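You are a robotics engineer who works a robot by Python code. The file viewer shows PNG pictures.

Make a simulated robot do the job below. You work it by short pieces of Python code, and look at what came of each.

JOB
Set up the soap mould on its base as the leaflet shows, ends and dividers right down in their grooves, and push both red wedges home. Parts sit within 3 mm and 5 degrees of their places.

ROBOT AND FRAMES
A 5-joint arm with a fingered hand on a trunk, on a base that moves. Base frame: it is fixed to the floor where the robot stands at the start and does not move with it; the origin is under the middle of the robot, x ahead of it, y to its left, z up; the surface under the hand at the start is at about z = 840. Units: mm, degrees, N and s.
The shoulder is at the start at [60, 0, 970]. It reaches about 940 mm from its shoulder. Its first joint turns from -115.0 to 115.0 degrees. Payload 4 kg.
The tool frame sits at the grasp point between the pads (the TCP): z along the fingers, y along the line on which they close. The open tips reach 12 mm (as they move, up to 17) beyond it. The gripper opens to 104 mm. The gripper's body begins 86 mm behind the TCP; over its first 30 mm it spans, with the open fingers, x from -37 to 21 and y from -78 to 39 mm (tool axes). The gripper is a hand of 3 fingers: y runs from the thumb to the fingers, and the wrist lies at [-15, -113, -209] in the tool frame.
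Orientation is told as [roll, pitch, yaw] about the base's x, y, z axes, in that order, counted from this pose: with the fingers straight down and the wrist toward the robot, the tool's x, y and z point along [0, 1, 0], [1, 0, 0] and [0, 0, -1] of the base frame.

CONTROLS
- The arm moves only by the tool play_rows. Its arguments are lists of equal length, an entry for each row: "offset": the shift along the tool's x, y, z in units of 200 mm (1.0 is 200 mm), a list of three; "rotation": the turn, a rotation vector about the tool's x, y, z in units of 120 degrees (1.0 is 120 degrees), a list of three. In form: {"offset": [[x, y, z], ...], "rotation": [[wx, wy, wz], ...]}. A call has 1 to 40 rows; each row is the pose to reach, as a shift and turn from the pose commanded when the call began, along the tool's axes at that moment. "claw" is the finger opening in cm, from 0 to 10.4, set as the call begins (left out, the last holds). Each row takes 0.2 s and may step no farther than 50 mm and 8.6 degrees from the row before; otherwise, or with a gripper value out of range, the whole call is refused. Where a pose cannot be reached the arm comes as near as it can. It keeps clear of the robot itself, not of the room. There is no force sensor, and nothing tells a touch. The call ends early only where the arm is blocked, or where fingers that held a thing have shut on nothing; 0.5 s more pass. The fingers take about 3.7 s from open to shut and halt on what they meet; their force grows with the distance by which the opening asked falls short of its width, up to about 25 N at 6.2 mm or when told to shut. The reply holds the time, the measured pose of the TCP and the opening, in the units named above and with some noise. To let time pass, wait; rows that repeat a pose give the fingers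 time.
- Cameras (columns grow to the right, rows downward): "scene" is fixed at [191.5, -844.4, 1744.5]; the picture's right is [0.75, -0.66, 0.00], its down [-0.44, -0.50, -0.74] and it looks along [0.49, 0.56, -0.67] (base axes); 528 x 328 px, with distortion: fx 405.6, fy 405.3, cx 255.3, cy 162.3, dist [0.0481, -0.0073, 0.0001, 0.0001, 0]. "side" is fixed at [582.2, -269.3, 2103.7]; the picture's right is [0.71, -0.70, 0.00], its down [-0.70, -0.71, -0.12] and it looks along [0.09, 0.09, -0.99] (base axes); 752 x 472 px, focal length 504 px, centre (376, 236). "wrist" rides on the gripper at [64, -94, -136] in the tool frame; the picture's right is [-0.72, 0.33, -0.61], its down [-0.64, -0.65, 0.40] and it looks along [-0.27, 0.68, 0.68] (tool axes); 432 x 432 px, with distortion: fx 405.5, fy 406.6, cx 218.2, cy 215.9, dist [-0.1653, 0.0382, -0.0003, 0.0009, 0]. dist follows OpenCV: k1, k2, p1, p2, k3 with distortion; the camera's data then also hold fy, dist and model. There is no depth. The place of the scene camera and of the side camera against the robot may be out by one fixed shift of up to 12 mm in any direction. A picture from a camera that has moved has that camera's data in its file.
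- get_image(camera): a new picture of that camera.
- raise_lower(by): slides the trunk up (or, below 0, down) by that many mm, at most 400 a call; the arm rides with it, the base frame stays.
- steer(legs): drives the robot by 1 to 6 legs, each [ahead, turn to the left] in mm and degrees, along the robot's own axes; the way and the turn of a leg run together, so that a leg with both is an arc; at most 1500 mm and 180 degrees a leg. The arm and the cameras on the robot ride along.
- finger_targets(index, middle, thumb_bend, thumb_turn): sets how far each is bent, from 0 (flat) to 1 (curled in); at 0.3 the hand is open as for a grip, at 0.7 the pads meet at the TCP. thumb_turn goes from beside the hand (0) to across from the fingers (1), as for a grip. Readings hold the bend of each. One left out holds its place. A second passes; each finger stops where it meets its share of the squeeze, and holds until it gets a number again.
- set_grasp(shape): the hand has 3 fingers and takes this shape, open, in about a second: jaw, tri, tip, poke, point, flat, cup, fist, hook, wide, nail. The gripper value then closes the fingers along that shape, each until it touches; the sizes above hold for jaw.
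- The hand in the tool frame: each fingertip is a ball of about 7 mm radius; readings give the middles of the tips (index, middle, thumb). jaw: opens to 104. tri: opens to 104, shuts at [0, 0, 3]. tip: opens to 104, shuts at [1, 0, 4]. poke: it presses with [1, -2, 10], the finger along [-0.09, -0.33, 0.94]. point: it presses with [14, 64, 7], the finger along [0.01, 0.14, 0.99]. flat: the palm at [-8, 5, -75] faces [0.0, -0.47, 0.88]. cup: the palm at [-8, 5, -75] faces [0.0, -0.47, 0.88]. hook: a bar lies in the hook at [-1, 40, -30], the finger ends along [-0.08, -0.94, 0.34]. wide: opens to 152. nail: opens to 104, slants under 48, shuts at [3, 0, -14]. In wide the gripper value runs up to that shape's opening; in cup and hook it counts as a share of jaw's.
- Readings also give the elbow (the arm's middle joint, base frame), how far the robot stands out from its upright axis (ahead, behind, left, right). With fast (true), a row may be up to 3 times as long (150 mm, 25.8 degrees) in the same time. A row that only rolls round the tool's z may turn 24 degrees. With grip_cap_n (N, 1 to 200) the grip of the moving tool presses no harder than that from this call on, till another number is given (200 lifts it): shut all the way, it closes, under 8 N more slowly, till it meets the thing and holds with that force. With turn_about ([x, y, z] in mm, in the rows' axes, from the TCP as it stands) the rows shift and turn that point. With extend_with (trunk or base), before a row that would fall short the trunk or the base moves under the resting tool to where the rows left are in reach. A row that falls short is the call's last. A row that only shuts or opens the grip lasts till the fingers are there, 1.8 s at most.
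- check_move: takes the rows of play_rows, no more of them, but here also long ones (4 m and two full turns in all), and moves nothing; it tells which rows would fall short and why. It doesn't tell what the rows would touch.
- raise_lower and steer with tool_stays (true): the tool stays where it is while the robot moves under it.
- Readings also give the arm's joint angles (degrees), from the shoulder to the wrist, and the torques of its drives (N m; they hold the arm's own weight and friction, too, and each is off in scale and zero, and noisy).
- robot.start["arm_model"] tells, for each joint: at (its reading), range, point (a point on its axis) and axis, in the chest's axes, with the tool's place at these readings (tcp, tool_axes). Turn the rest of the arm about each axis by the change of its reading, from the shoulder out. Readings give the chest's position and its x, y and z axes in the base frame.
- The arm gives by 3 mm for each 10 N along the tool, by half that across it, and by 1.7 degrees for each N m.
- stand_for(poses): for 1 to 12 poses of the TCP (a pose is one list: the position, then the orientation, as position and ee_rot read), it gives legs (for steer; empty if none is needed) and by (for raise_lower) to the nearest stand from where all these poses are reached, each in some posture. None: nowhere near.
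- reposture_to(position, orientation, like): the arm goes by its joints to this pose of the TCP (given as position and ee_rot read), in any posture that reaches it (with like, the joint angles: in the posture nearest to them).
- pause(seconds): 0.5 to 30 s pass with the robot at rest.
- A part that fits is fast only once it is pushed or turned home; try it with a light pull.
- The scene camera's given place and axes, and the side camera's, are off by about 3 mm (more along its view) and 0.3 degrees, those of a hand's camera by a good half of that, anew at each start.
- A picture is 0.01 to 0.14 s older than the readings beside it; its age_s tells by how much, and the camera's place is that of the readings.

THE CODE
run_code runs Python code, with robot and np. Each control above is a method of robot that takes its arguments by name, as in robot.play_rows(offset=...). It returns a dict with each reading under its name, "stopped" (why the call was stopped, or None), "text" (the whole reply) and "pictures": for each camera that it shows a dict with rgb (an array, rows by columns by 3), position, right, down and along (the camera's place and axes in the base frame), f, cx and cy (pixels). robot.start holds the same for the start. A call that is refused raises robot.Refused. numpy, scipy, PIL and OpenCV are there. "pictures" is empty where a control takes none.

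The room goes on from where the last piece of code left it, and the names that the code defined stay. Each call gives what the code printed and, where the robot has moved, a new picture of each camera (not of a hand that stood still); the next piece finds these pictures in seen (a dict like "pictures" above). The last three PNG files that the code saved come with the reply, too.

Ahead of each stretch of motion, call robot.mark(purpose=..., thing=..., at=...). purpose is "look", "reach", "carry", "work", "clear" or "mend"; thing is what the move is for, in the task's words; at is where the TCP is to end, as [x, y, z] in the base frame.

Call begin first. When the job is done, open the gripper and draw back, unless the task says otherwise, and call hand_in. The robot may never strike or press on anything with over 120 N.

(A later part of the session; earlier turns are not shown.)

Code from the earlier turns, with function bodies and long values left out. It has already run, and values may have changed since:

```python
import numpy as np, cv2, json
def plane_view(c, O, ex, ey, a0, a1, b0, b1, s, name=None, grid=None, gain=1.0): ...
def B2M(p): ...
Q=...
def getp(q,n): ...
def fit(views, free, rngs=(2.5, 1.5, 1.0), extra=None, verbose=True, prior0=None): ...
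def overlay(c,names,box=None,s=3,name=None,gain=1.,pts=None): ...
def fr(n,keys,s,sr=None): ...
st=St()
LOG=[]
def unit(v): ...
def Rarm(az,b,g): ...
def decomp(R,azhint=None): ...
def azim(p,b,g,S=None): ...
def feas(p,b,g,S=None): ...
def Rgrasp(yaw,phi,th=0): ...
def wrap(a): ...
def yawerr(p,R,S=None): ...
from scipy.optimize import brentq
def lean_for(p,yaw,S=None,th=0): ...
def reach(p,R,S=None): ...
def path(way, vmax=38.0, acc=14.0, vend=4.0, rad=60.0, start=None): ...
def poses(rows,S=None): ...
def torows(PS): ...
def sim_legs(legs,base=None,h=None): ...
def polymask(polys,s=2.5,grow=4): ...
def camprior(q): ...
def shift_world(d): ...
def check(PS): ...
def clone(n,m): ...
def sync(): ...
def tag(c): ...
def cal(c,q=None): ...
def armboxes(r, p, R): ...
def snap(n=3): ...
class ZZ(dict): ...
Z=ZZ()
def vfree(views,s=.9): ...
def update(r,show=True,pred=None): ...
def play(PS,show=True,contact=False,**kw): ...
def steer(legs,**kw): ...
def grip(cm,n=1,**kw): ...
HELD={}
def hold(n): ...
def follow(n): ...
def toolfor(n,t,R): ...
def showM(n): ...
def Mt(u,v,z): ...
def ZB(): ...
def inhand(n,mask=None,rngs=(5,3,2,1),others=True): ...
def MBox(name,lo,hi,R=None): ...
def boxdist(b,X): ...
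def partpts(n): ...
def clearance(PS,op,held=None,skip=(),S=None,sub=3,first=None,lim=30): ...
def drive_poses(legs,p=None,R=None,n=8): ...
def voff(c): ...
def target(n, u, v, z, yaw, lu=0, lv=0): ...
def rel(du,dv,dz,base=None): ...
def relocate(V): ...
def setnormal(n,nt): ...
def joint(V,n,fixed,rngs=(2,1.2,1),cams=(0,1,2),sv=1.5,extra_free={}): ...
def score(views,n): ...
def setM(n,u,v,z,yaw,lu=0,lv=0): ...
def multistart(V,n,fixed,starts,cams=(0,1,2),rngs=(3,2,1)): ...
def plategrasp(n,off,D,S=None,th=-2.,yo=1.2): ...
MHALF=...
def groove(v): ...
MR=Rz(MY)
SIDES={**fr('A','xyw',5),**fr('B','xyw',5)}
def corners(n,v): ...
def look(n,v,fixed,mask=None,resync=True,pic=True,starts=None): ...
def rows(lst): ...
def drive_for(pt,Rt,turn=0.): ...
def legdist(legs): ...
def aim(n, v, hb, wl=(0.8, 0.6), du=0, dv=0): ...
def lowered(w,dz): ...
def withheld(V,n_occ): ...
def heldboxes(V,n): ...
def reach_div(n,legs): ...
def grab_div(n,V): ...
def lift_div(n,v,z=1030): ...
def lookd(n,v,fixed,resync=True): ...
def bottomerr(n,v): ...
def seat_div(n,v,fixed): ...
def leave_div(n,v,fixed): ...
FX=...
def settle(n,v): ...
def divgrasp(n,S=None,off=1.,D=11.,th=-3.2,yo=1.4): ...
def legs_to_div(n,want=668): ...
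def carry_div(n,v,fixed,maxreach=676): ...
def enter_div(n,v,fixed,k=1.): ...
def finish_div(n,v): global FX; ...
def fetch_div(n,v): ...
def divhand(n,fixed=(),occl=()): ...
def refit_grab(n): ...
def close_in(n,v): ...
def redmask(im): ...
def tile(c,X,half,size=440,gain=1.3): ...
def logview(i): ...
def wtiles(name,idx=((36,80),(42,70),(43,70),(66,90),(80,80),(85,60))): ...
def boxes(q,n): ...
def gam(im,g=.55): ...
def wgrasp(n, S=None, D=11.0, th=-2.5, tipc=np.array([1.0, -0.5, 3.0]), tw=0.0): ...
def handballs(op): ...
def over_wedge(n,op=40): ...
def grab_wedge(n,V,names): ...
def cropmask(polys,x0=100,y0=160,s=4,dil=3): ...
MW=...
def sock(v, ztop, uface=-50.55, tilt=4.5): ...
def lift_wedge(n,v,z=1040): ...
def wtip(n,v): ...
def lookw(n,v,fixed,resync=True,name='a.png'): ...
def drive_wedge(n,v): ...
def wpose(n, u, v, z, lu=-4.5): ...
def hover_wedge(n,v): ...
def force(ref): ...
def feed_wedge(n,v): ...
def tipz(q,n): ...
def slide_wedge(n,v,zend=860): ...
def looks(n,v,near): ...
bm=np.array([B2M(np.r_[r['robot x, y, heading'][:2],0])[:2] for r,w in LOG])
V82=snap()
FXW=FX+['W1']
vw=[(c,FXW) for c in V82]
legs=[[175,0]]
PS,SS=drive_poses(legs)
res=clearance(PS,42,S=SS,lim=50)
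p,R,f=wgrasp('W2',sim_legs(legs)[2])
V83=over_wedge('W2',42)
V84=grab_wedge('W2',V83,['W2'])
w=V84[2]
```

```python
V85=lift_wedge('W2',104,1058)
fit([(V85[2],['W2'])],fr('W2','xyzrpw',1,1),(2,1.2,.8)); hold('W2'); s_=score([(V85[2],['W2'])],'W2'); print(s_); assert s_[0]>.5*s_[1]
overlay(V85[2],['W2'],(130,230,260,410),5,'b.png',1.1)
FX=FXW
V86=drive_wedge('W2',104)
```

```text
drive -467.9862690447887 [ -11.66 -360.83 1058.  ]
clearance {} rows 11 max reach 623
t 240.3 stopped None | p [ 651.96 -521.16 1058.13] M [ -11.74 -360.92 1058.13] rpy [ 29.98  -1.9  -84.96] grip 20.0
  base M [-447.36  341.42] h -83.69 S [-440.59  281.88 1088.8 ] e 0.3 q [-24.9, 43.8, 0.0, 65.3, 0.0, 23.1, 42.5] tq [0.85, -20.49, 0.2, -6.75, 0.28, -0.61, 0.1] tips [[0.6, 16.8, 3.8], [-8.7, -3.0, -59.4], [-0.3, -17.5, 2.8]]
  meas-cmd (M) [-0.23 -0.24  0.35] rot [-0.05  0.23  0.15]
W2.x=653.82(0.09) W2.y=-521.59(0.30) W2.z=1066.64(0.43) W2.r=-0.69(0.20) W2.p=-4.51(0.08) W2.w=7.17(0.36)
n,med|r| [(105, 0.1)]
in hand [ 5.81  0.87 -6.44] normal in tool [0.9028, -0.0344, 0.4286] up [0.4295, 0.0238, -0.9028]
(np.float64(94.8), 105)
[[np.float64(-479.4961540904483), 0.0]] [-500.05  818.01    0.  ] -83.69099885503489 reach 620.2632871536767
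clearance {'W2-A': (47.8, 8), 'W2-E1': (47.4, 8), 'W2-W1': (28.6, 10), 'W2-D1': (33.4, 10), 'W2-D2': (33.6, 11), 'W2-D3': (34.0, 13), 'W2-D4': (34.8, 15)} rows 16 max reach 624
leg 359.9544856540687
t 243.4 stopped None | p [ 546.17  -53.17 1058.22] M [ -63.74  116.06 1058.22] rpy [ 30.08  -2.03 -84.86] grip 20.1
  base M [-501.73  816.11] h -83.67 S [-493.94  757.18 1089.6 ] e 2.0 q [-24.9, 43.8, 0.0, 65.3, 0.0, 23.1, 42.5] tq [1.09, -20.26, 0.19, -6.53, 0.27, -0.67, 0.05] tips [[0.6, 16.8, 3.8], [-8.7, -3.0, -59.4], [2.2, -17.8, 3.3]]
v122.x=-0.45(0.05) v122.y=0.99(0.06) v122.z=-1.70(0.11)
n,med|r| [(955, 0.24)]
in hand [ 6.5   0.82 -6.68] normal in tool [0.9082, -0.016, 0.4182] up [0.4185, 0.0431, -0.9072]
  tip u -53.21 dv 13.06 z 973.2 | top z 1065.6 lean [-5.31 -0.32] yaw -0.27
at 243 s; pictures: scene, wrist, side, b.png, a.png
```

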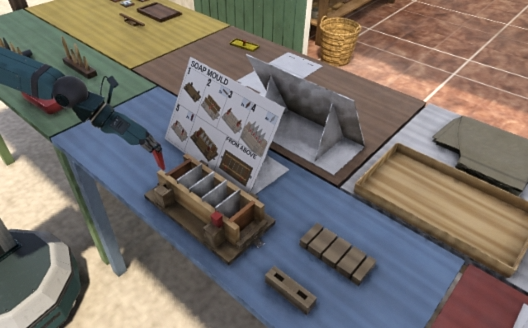

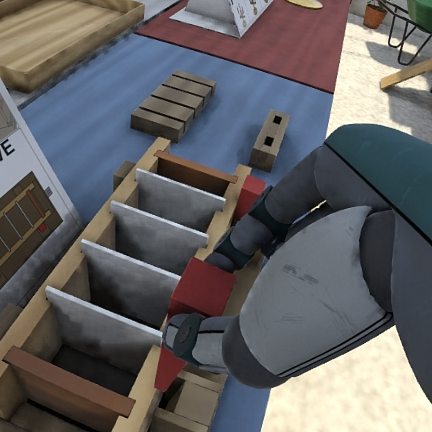

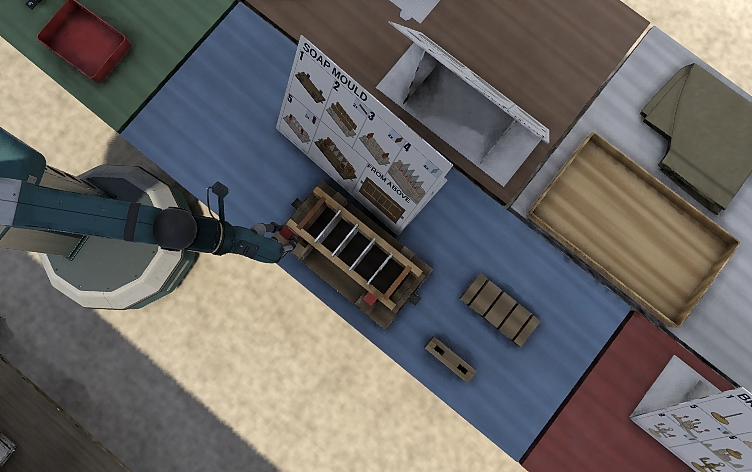

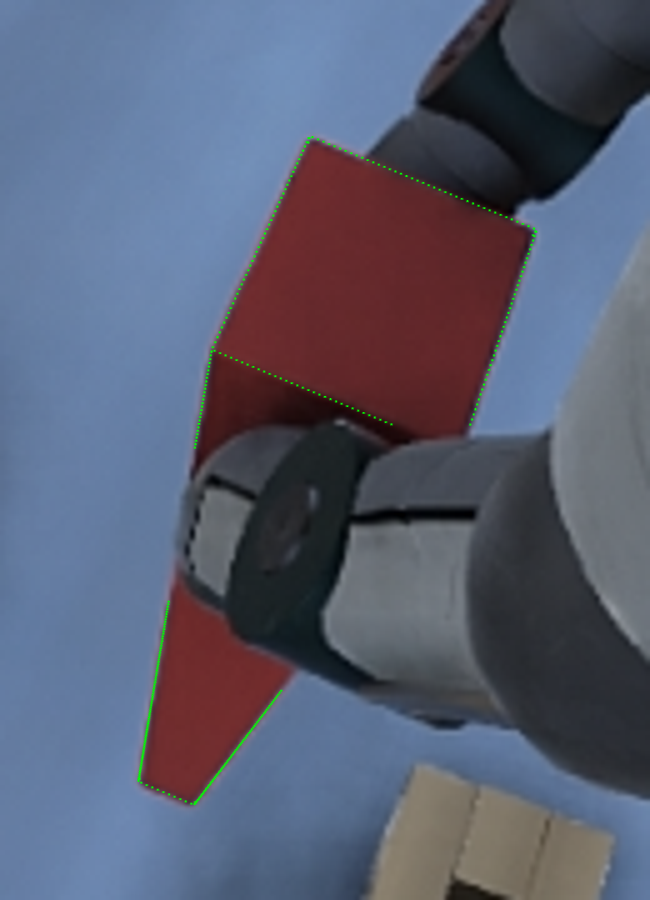

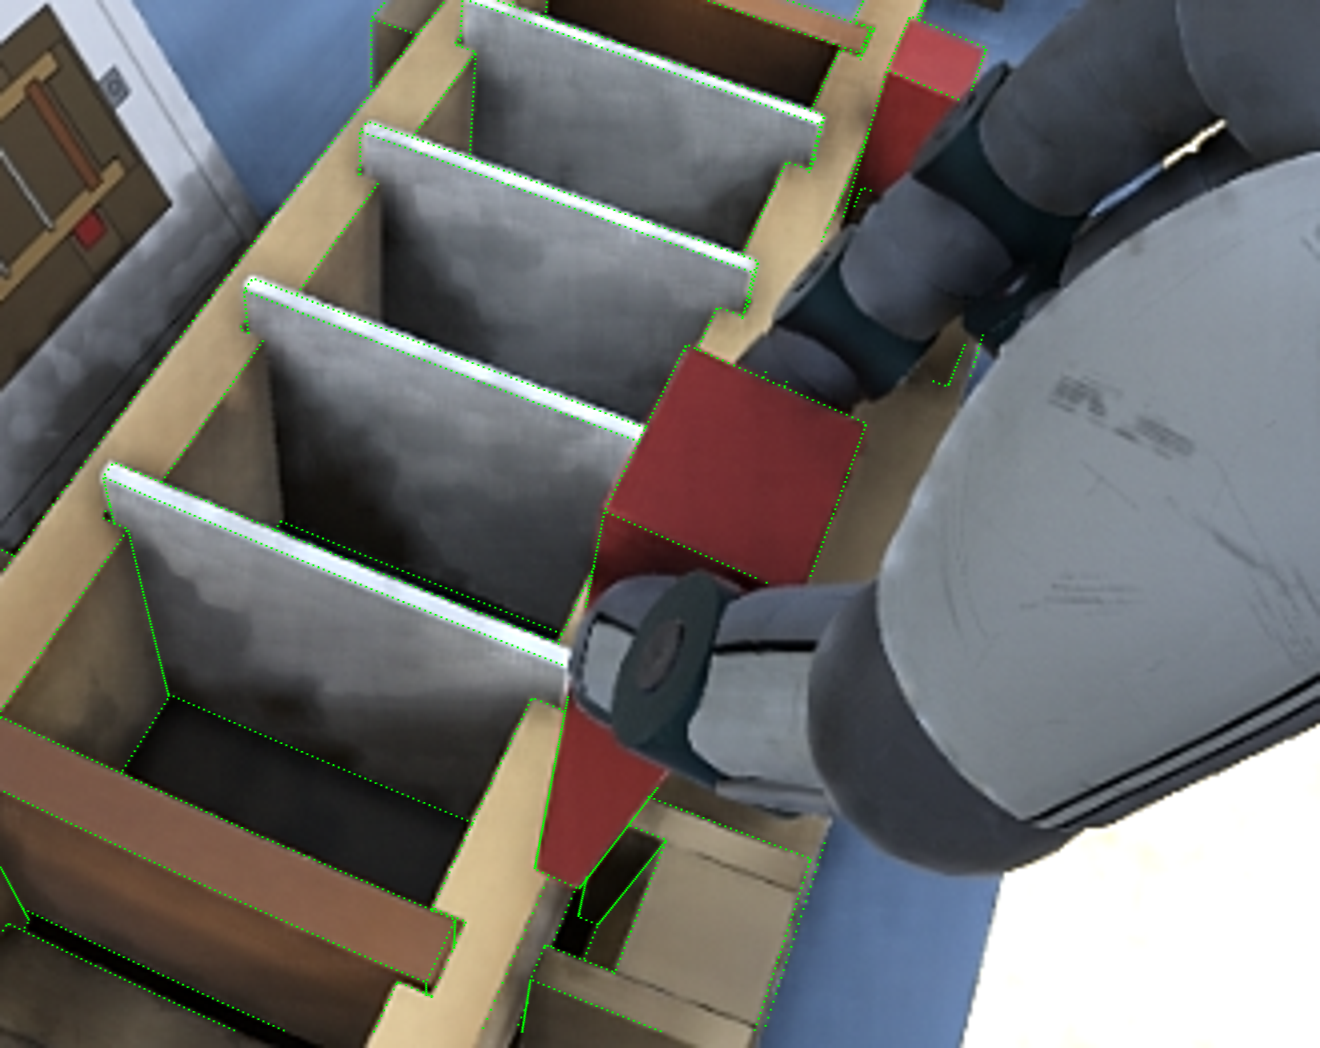

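```python
def hover_wedge(n,v,u=-55.8,z=914.):
    lu=min(np.arange(-5.5,-3.4,.1),key=lambda l:(wpose(n,-55,v,880,l)[1]/.4)**2+((l+4.5)/.7)**2); w,e=wpose(n,u,v+.2,z,lu); print('tilt',lu,'yaw err',e); assert abs(e)<1.5
    PS=poses(path([lowered(w,26)+(16,),w],vmax=16,acc=7,vend=2.5)); res=clearance(PS,20,n); assert min([x[0] for x in res.values()]+[99])>.8
    play(PS); return lookw(n,v,FX)
V87=hover_wedge('W2',104)
plane_view(cal(V87[2]),Mt(0,104,911.1),-MR[:,0],-MR[:,1],40,95,-25,25,14,'c.png',5,1.8);
```

```text
tilt -4.600000000000003 yaw err -0.010250940836442624
clearance {'W2-A': (4.7, 7), 'W2-D4': (18.3, 7), 'W2-E2': (18.2, 7), 'W2-M': (3.0, 7)} rows 7 max reach 624
t 245.3 stopped None | p [545.64 -64.84 998.01] M [-65.58 104.52 998.01] rpy [ 29.56  -2.34 -84.87] grip 19.6
  base M [-501.72  815.8 ] h -83.66 S [-493.57  757.08 1089.6 ] e 2.5 q [-24.4, 49.0, 0.0, 65.7, 0.0, 17.4, 41.7] tq [0.73, -20.81, 0.16, -6.72, 0.3, -0.67, 0.05] tips [[0.6, 16.8, 3.8], [-8.7, -3.0, -59.4], [0.9, -17.7, 3.3]]
  meas-cmd (M) [ 0.13 -0.52  1.61] rot [ 0.05 -0.19 -0.25]
v123.x=0.24(0.04) v123.y=0.62(0.05) v123.z=0.19(0.07)
n,med|r| [(1074, 0.25)]
in hand [ 6.17  0.41 -6.88] normal in tool [0.9042, -0.0204, 0.4266] up [0.427, 0.028, -0.9038]
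  tip u -56.43 dv -0.32 z 914.7 | top z 1007.2 lean [-4.24  0.83] yaw -0.03
at 245 s; pictures: scene, wrist, side, a.png, c.png
```

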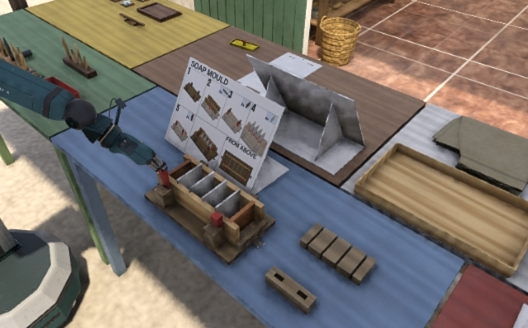

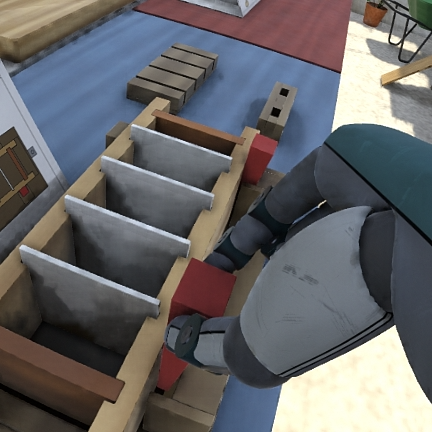

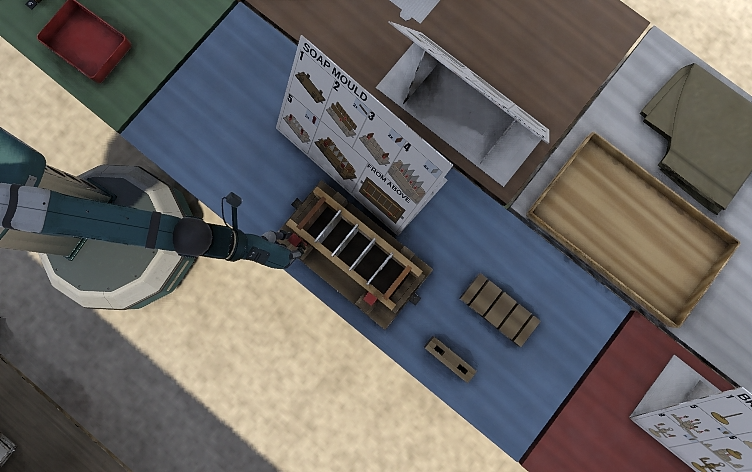

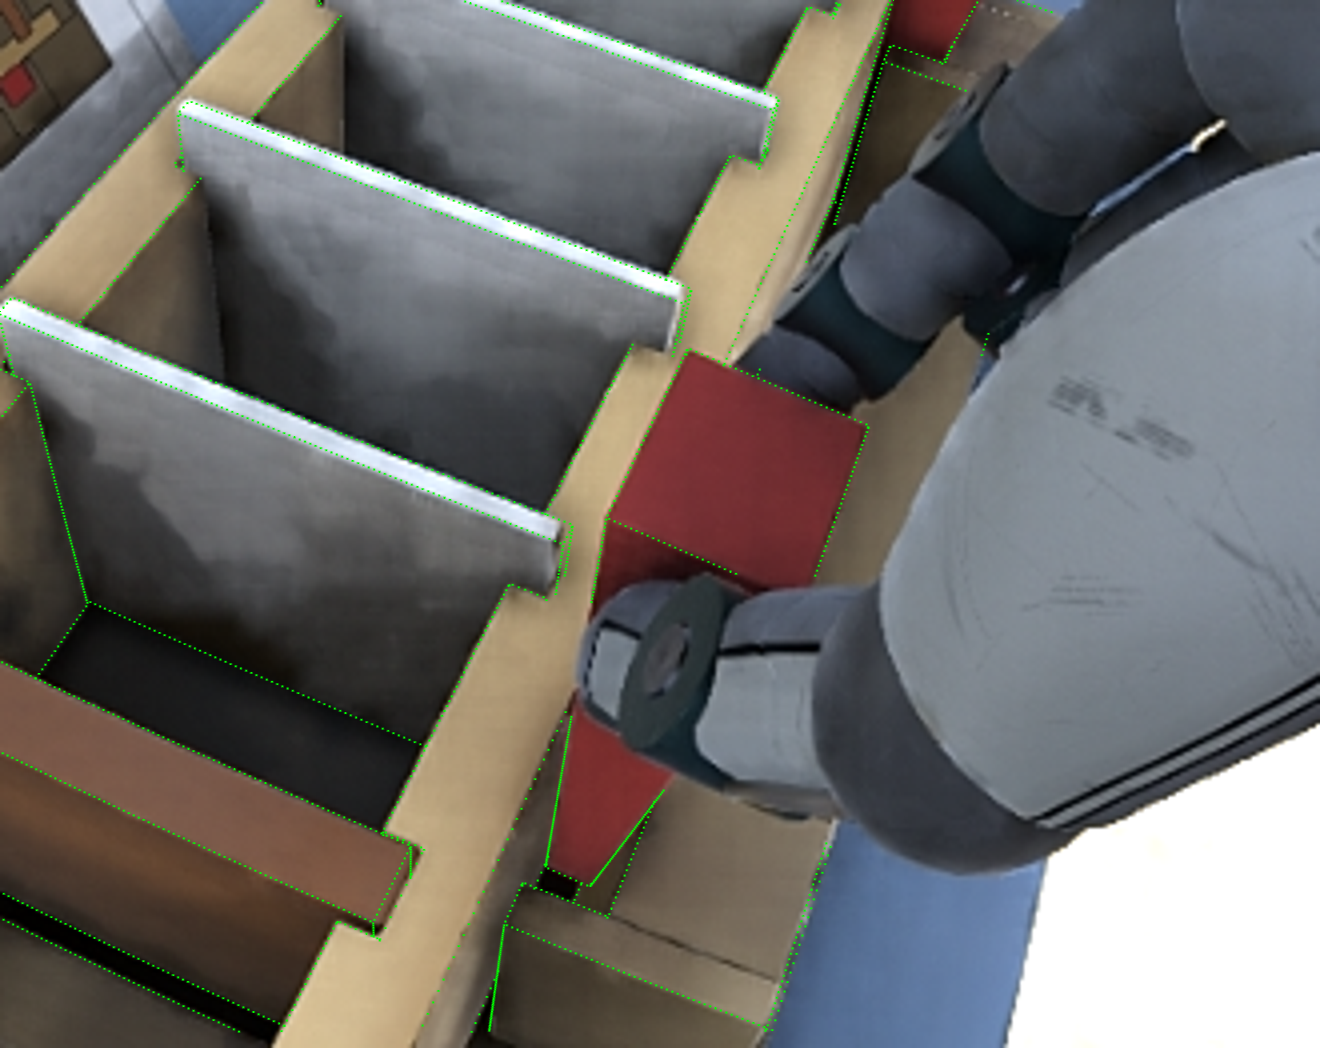

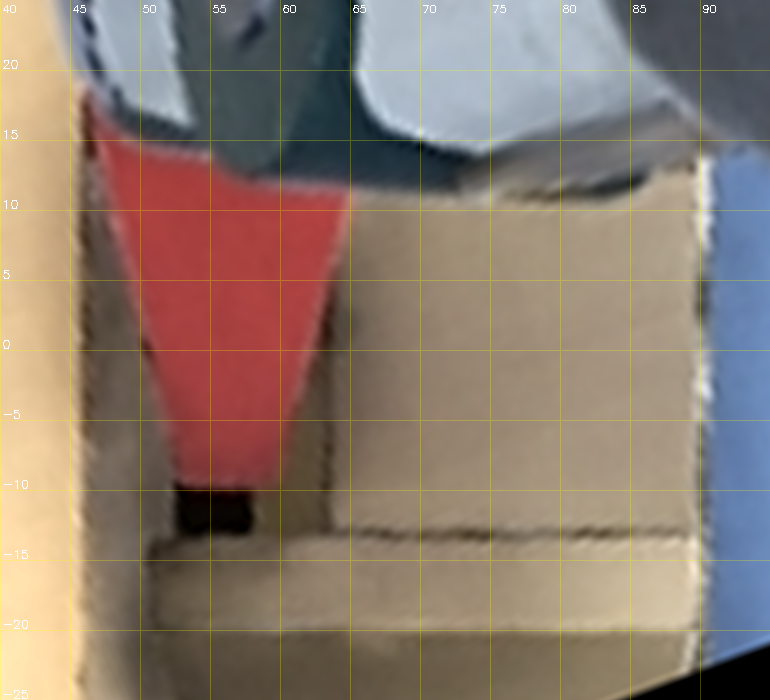

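```python
n='W2'; ref=st.r['joint torques']
play(rows([rel(.3,.8,-1.),rel(.5,1.05,-2.6),rel(.6,1.1,-4.2),rel(.6,1.1,-6.)]),contact=True); force(ref)
V88=lookw(n,104,FX)
plane_view(cal(V88[2]),Mt(0,104,911.1),-MR[:,0],-MR[:,1],40,95,-25,25,14,'c.png',5,1.8);
```

```text
t 246.4 stopped None | p [547.15 -64.28 993.81] M [-64.02 104.9  993.81] rpy [ 29.37  -2.45 -84.57] grip 19.6
  base M [-501.67  815.8 ] h -83.66 S [-493.38  757.16 1089.6 ] e 2.8 q [-24.5, 49.3, 0.0, 66.1, 0.0, 16.6, 41.4] tq [0.78, -20.96, 0.07, -6.17, 0.27, -0.76, 0.05] tips [[0.6, 16.8, 3.8], [-8.7, -3.0, -59.4], [0.9, -17.7, 3.3]]
  meas-cmd (M) [ 0.65 -1.32  1.62] rot [-0.11  0.19  0.12]
  upward force from elbow, wrist torque [ 1.09 -0.55]
v124.x=-0.71(0.04) v124.y=1.06(0.05) v124.z=-0.75(0.07)
n,med|r| [(1086, 0.24)]
in hand [ 6.24  0.28 -7.05] normal in tool [0.9046, -0.0233, 0.4256] up [0.4262, 0.0327, -0.9041]
  tip u -55.96 dv 1.07 z 909.7 | top z 1002.3 lean [-4.12  0.65] yaw 0.43
at 246 s; pictures: scene, wrist, side, a.png, c.png
```

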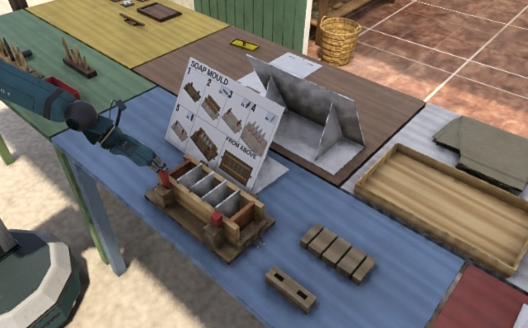

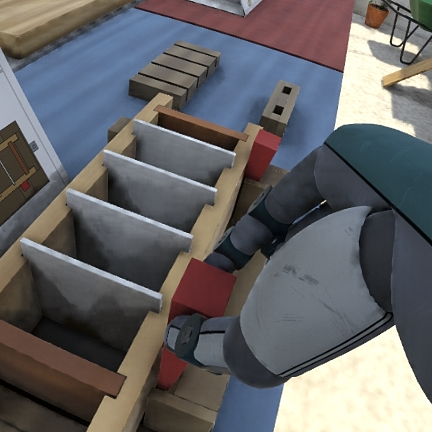

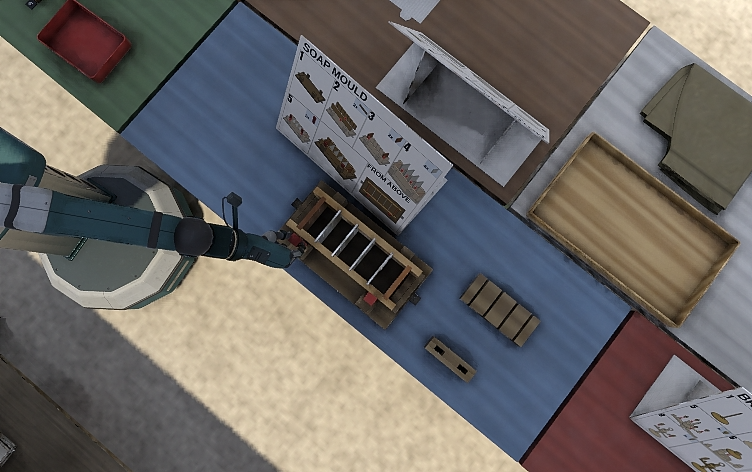

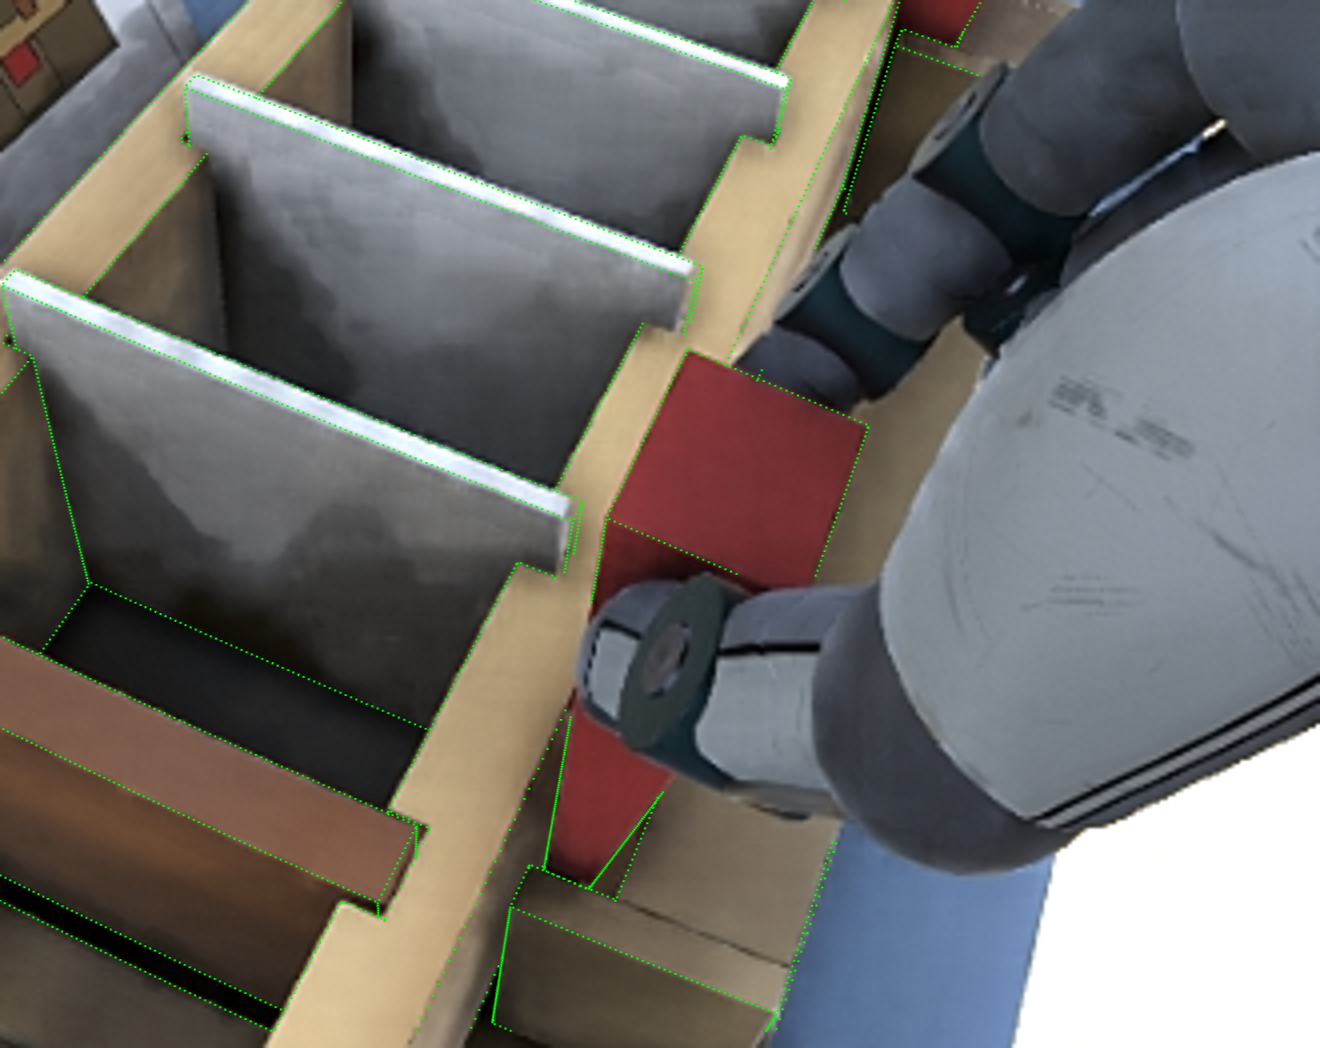

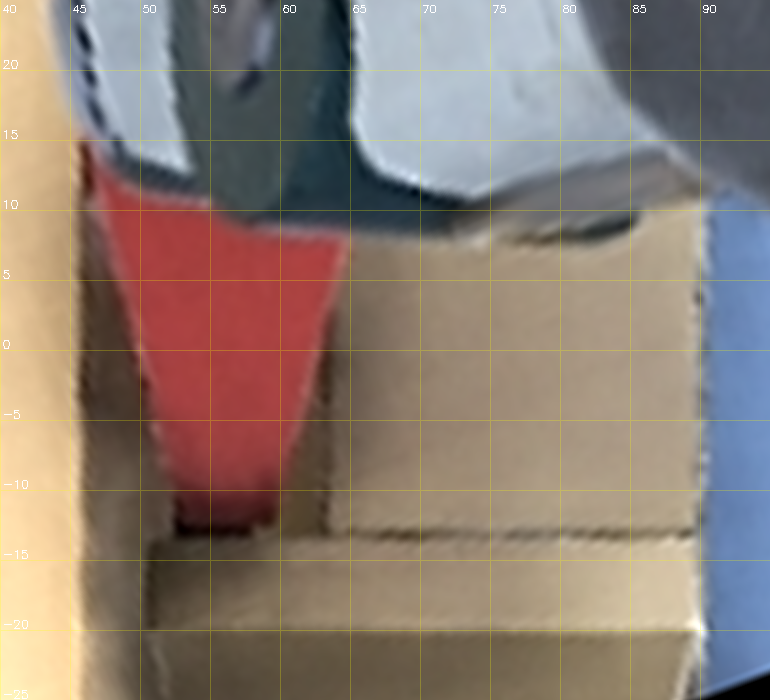

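```python
ref=st.r['joint torques']
w1,e=wpose(n,-52.0,104.2,864,-4.4); w2,e=wpose(n,-51.2,104.2,851,-4.4); print('yaw err',e)
robot.mark(purpose='work',thing='red wedge',at=(w2[0]+[0,0,5]).tolist())
PS=poses(path([w1+(5,),w2],vmax=9,acc=2,vend=1.2)); res=clearance(PS,20,skip=(n,)); assert min([x[0] for x in res.values()]+[99])>2
play(PS,contact=True); force(ref)
HELD[n]=(HELD[n][0]+[.7,0,-1.3],HELD[n][1])
V89=looks(n,104,['E2','D4','D3','D2'])
```

```text
yaw err 0.10985374986296392
clearance {'hand-D4': (12.9, 12), 'hand-A': (4.4, 12), 'hand-E2': (15.1, 12), 'hand-M': (10.0, 12)} rows 12 max reach 620
t 249.1 stopped None | p [551.07 -65.15 939.85] M [-60.22 103.6  939.85] rpy [ 29.58  -2.   -84.62] grip 19.9
  base M [-501.98  816.14] h -83.67 S [-494.88  756.79 1089.7 ] e 0.8 q [-24.7, 54.5, 0.0, 65.7, 0.0, 12.2, 41.8] tq [0.41, -16.55, 0.2, -2.76, 0.26, 0.27, -0.1] tips [[0.6, 16.8, 3.8], [-8.7, -3.0, -59.4], [0.9, -17.7, 3.3]]
  meas-cmd (M) [ 0.03 -0.65  5.53] rot [-0.22  0.06  0.22]
  upward force from elbow, wrist torque [6.96 6.26]
in hand [ 6.52  0.53 -7.54] normal in tool [0.9064, -0.0201, 0.4218] up [0.4223, 0.0341, -0.9058]
tool [-60.42 104.61 939.06]
A M pos [-39.63   0.26 925.93] yaw -0.06 top leans (u,v) deg [ 0.09 -0.  ]
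B M pos [ 60.4    0.26 926.49] yaw 179.97 top leans (u,v) deg [ 0.26 -0.  ]
E2 M pos [ 10.6  130.06 926.58] yaw -90.24 top leans (u,v) deg [0. 0.]
D4 M pos [  9.2   78.76 940.36] yaw -89.79 top leans (u,v) deg [0. 0.]
D3 M pos [  9.44  27.17 940.36] yaw -89.95 top leans (u,v) deg [0. 0.]
D2 M pos [ 10.09 -25.08 940.36] yaw -89.83 top leans (u,v) deg [0. 0.]
  tip u -51.06 dv 0.17 z 856.3 | top z 948.9 lean [-4.58  0.13] yaw 0.18
at 249 s; pictures: scene, wrist, side, a.png
```

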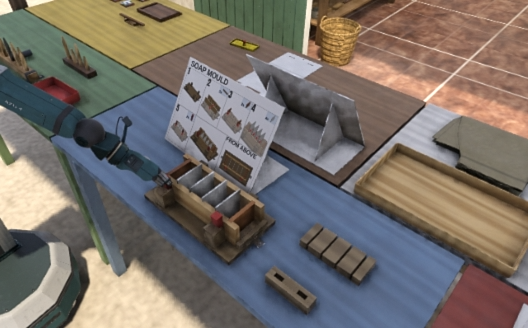

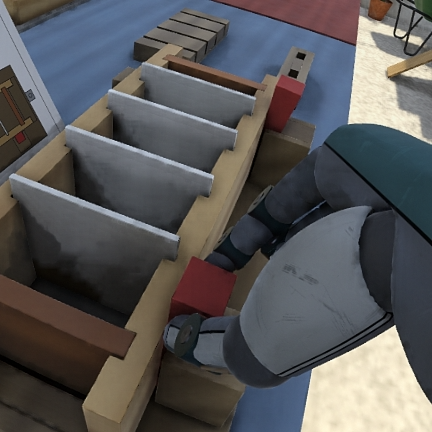

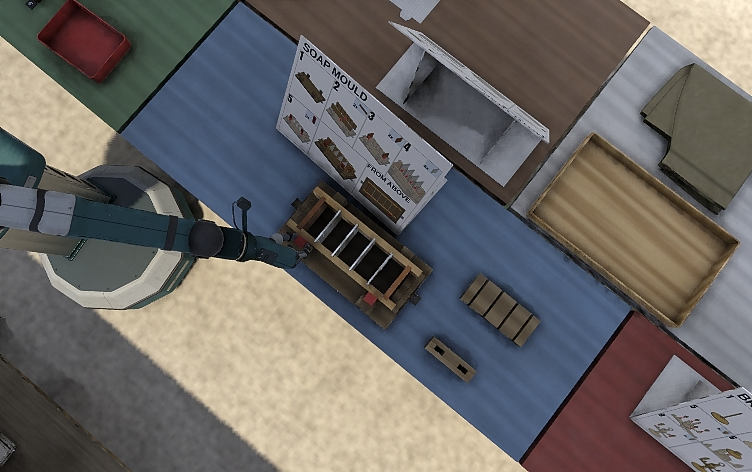

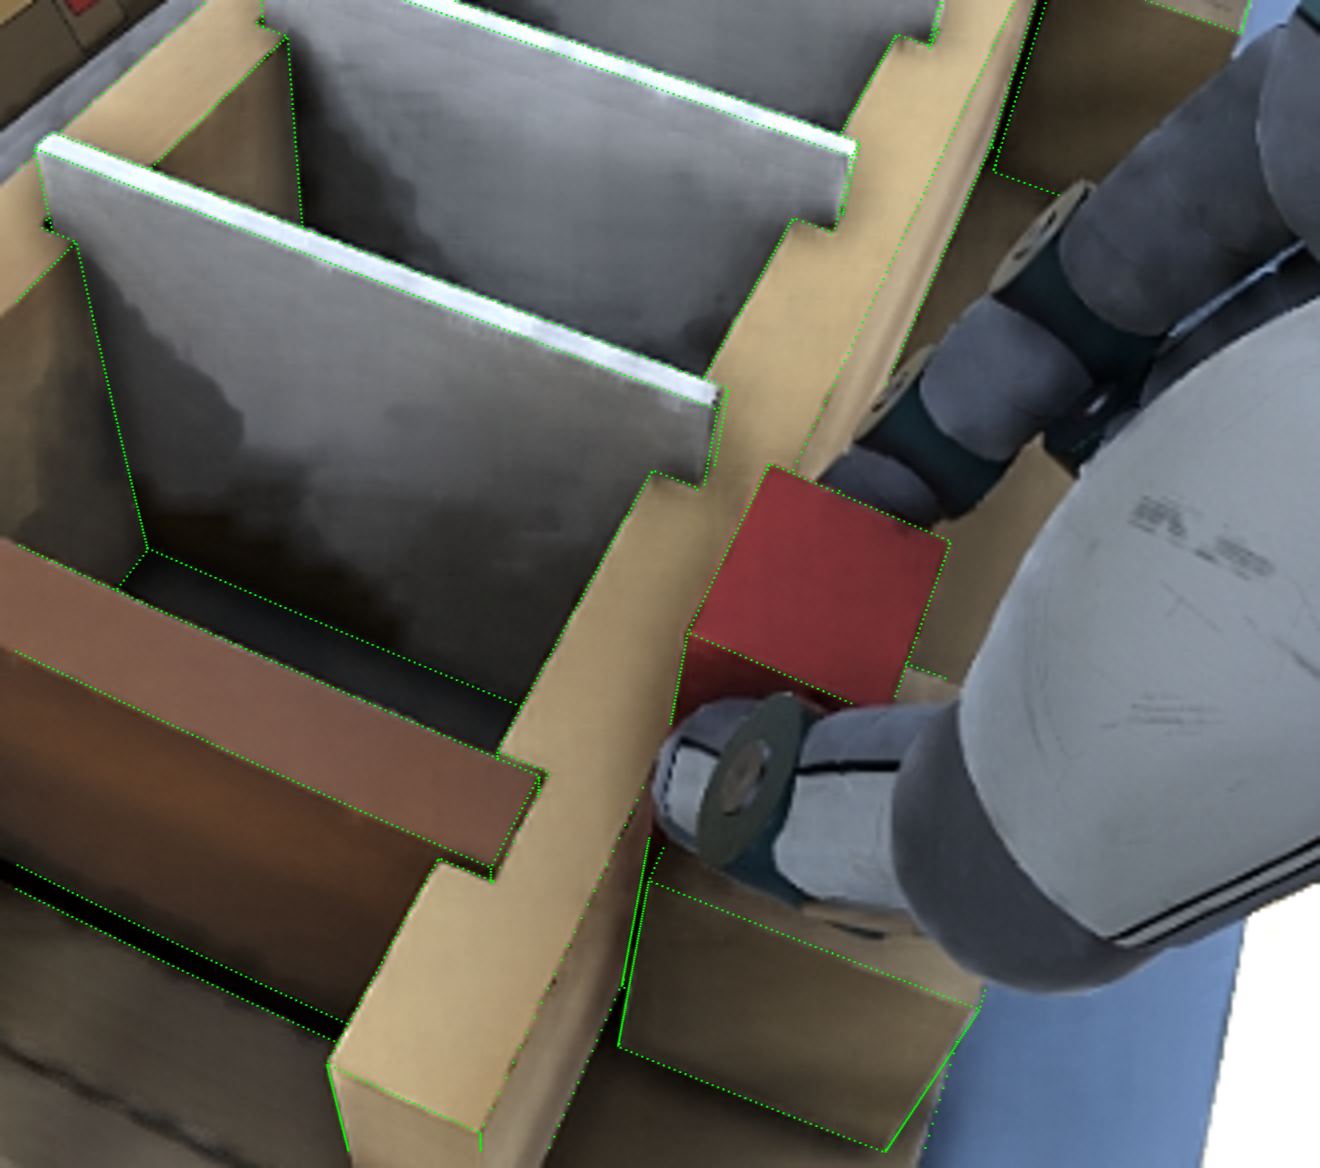

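```python
st.cmd=(st.p.copy(),st.R.copy())
play(rows([rel(0,0,-1),rel(0,0,-3),rel(0,0,-5.5),rel(0,0,-8)]),contact=True,claw=0.,grip_cap_n=24); F=force(ref)
HELD[n]=(HELD[n][0]+[.7,0,-1.],HELD[n][1])
V90=looks(n,104,['E2','D4']); st.cmd=(st.p.copy(),st.R.copy())
up=float(np.clip((F.mean()+2.)/1.15,10,17)); print('ease by',up)
play(rows([rel(0,0,up*k) for k in(.22,.52,.82,1)]),contact=True); force(ref)
HELD[n]=(HELD[n][0]+[-.8,0,.6],HELD[n][1])
V91=looks(n,104,['E2','D4'])
```

```text
t 250.3 stopped None | p [550.35 -64.72 937.93] M [-60.89 104.1  937.93] rpy [ 29.76  -2.31 -84.6 ] grip 18.6
  base M [-502.22  816.72] h -83.67 S [-495.43  757.18 1090.  ] e 0.3 q [-24.7, 54.8, 0.0, 65.9, 0.0, 11.4, 41.8] tq [-0.33, -9.15, 0.13, 1.61, 0.27, 1.68, -0.26] tips [[0.2, 16.3, 4.4], [-8.7, -3.0, -59.4], [0.7, -17.1, 3.5]]
  meas-cmd (M) [-0.47 -0.5   6.87] rot [-0.31 -0.17 -0.02]
  upward force from elbow, wrist torque [16.01 14.74]
in hand [ 7.04  1.22 -8.84] normal in tool [0.9056, -0.0156, 0.4238] up [0.4241, 0.0339, -0.905]
tool [-60.12 105.04 937.67]
A M pos [-39.58   0.24 925.93] yaw -0.10 top leans (u,v) deg [ 0.15 -0.  ]
B M pos [ 60.46   0.22 926.49] yaw 179.89 top leans (u,v) deg [ 0.35 -0.  ]
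E2 M pos [  9.9  130.03 926.58] yaw -90.19 top leans (u,v) deg [0. 0.]
D4 M pos [  9.53  78.68 940.36] yaw -89.78 top leans (u,v) deg [0. 0.]
  tip u -50.90 dv -0.49 z 856.4 | top z 948.9 lean [-4.63  0.45] yaw -0.03
ease by 15.109062915917617
t 251.5 stopped None | p [551.09 -65.64 941.1 ] M [-60.26 103.11 941.1 ] rpy [ 29.35  -1.73 -84.62] grip 17.7
  base M [-501.11  817.19] h -83.65 S [-494.48  757.56 1088.9 ] e -0.0 q [-24.7, 54.4, 0.0, 65.5, 0.0, 12.9, 41.8] tq [0.26, -22.41, 0.28, -6.86, 0.27, -0.79, 0.1] tips [[0.2, 16.3, 4.4], [-8.7, -3.0, -59.4], [0.7, -17.1, 3.5]]
  meas-cmd (M) [ -0.14  -1.93 -11.68] rot [ 0.58  0.4  -0.12]
  upward force from elbow, wrist torque [-1.42 -0.18]
in hand [ 6.46  0.95 -8.4 ] normal in tool [0.9073, -0.0149, 0.4202] up [0.4205, 0.0324, -0.9067]
tool [-59.84 104.69 939.37]
A M pos [-39.66   0.29 925.93] yaw -0.12 top leans (u,v) deg [ 0.11 -0.  ]
B M pos [ 60.4    0.17 926.49] yaw 179.92 top leans (u,v) deg [ 0.34 -0.  ]
E2 M pos [  9.96 130.06 926.58] yaw -90.30 top leans (u,v) deg [0. 0.]
D4 M pos [  9.3   78.82 940.36] yaw -89.83 top leans (u,v) deg [0. 0.]
  tip u -51.10 dv 0.10 z 857.4 | top z 949.9 lean [-4.47 -0.04] yaw -0.14
at 252 s; pictures: scene, wrist, side, a.png
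```

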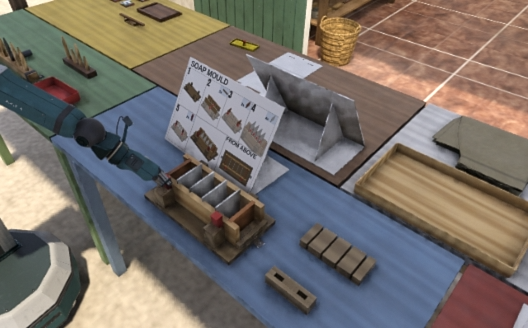

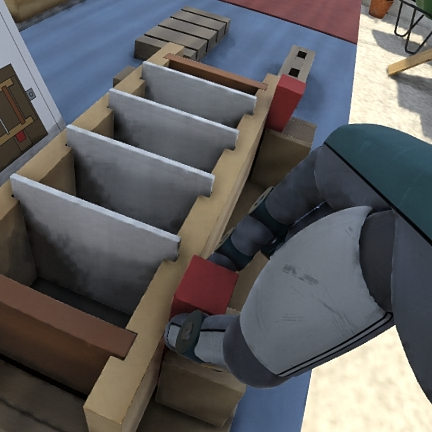

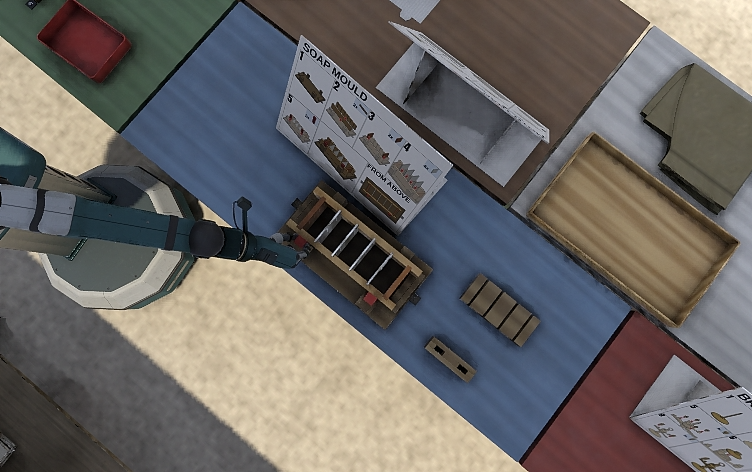

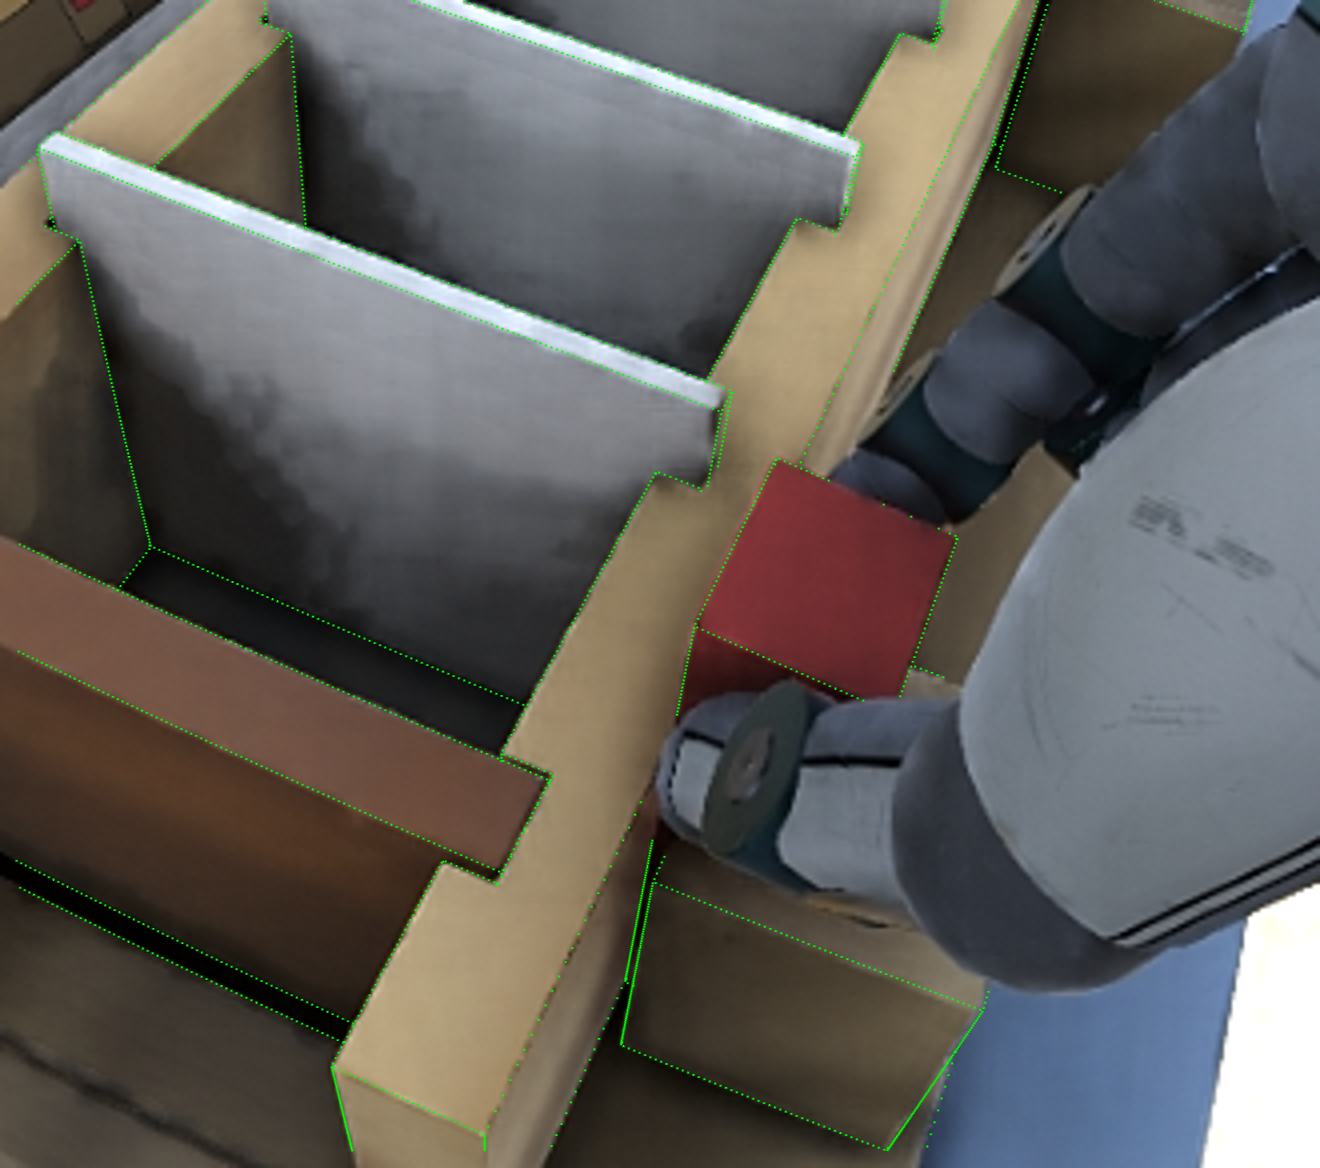

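```python
st.cmd=(st.p.copy(),st.R.copy())
play(rows([rel(0,.2,1.),rel(0,.4,2.)]),contact=True); force(ref)
V92=looks(n,104,['E2','D4'])
```

```text
t 252.3 stopped None | p [551.26 -66.07 943.98] M [-60.15 102.65 943.98] rpy [ 29.29  -1.78 -84.7 ] grip 17.7
  base M [-501.11  817.14] h -83.67 S [-493.31  758.22 1088.9 ] e 2.0 q [-24.7, 54.2, 0.0, 65.4, 0.0, 13.1, 41.8] tq [0.07, -22.58, 0.08, -6.86, 0.26, -0.79, 0.11] tips [[0.2, 16.3, 4.4], [-8.7, -3.0, -59.4], [0.7, -17.1, 3.5]]
  meas-cmd (M) [-0.31 -2.44  2.62] rot [-0.05  0.06 -0.18]
  upward force from elbow, wrist torque [-1.41 -0.18]
in hand [ 6.47  0.95 -8.37] normal in tool [0.9058, -0.0161, 0.4233] up [0.4236, 0.0308, -0.9053]
tool [-59.46 101.24 942.07]
A M pos [-39.44   0.04 925.93] yaw -0.18 top leans (u,v) deg [ 0.21 -0.  ]
B M pos [ 60.65   0.52 926.49] yaw 179.92 top leans (u,v) deg [ 0.47 -0.  ]
E2 M pos [ 10.22 129.62 926.58] yaw -90.17 top leans (u,v) deg [0. 0.]
D4 M pos [  9.42  78.93 940.36] yaw -89.78 top leans (u,v) deg [0. 0.]
  tip u -51.11 dv -3.58 z 860.0 | top z 952.6 lean [-4.21  0.1 ] yaw -0.16
at 252 s; pictures: scene, wrist, side, a.png
```

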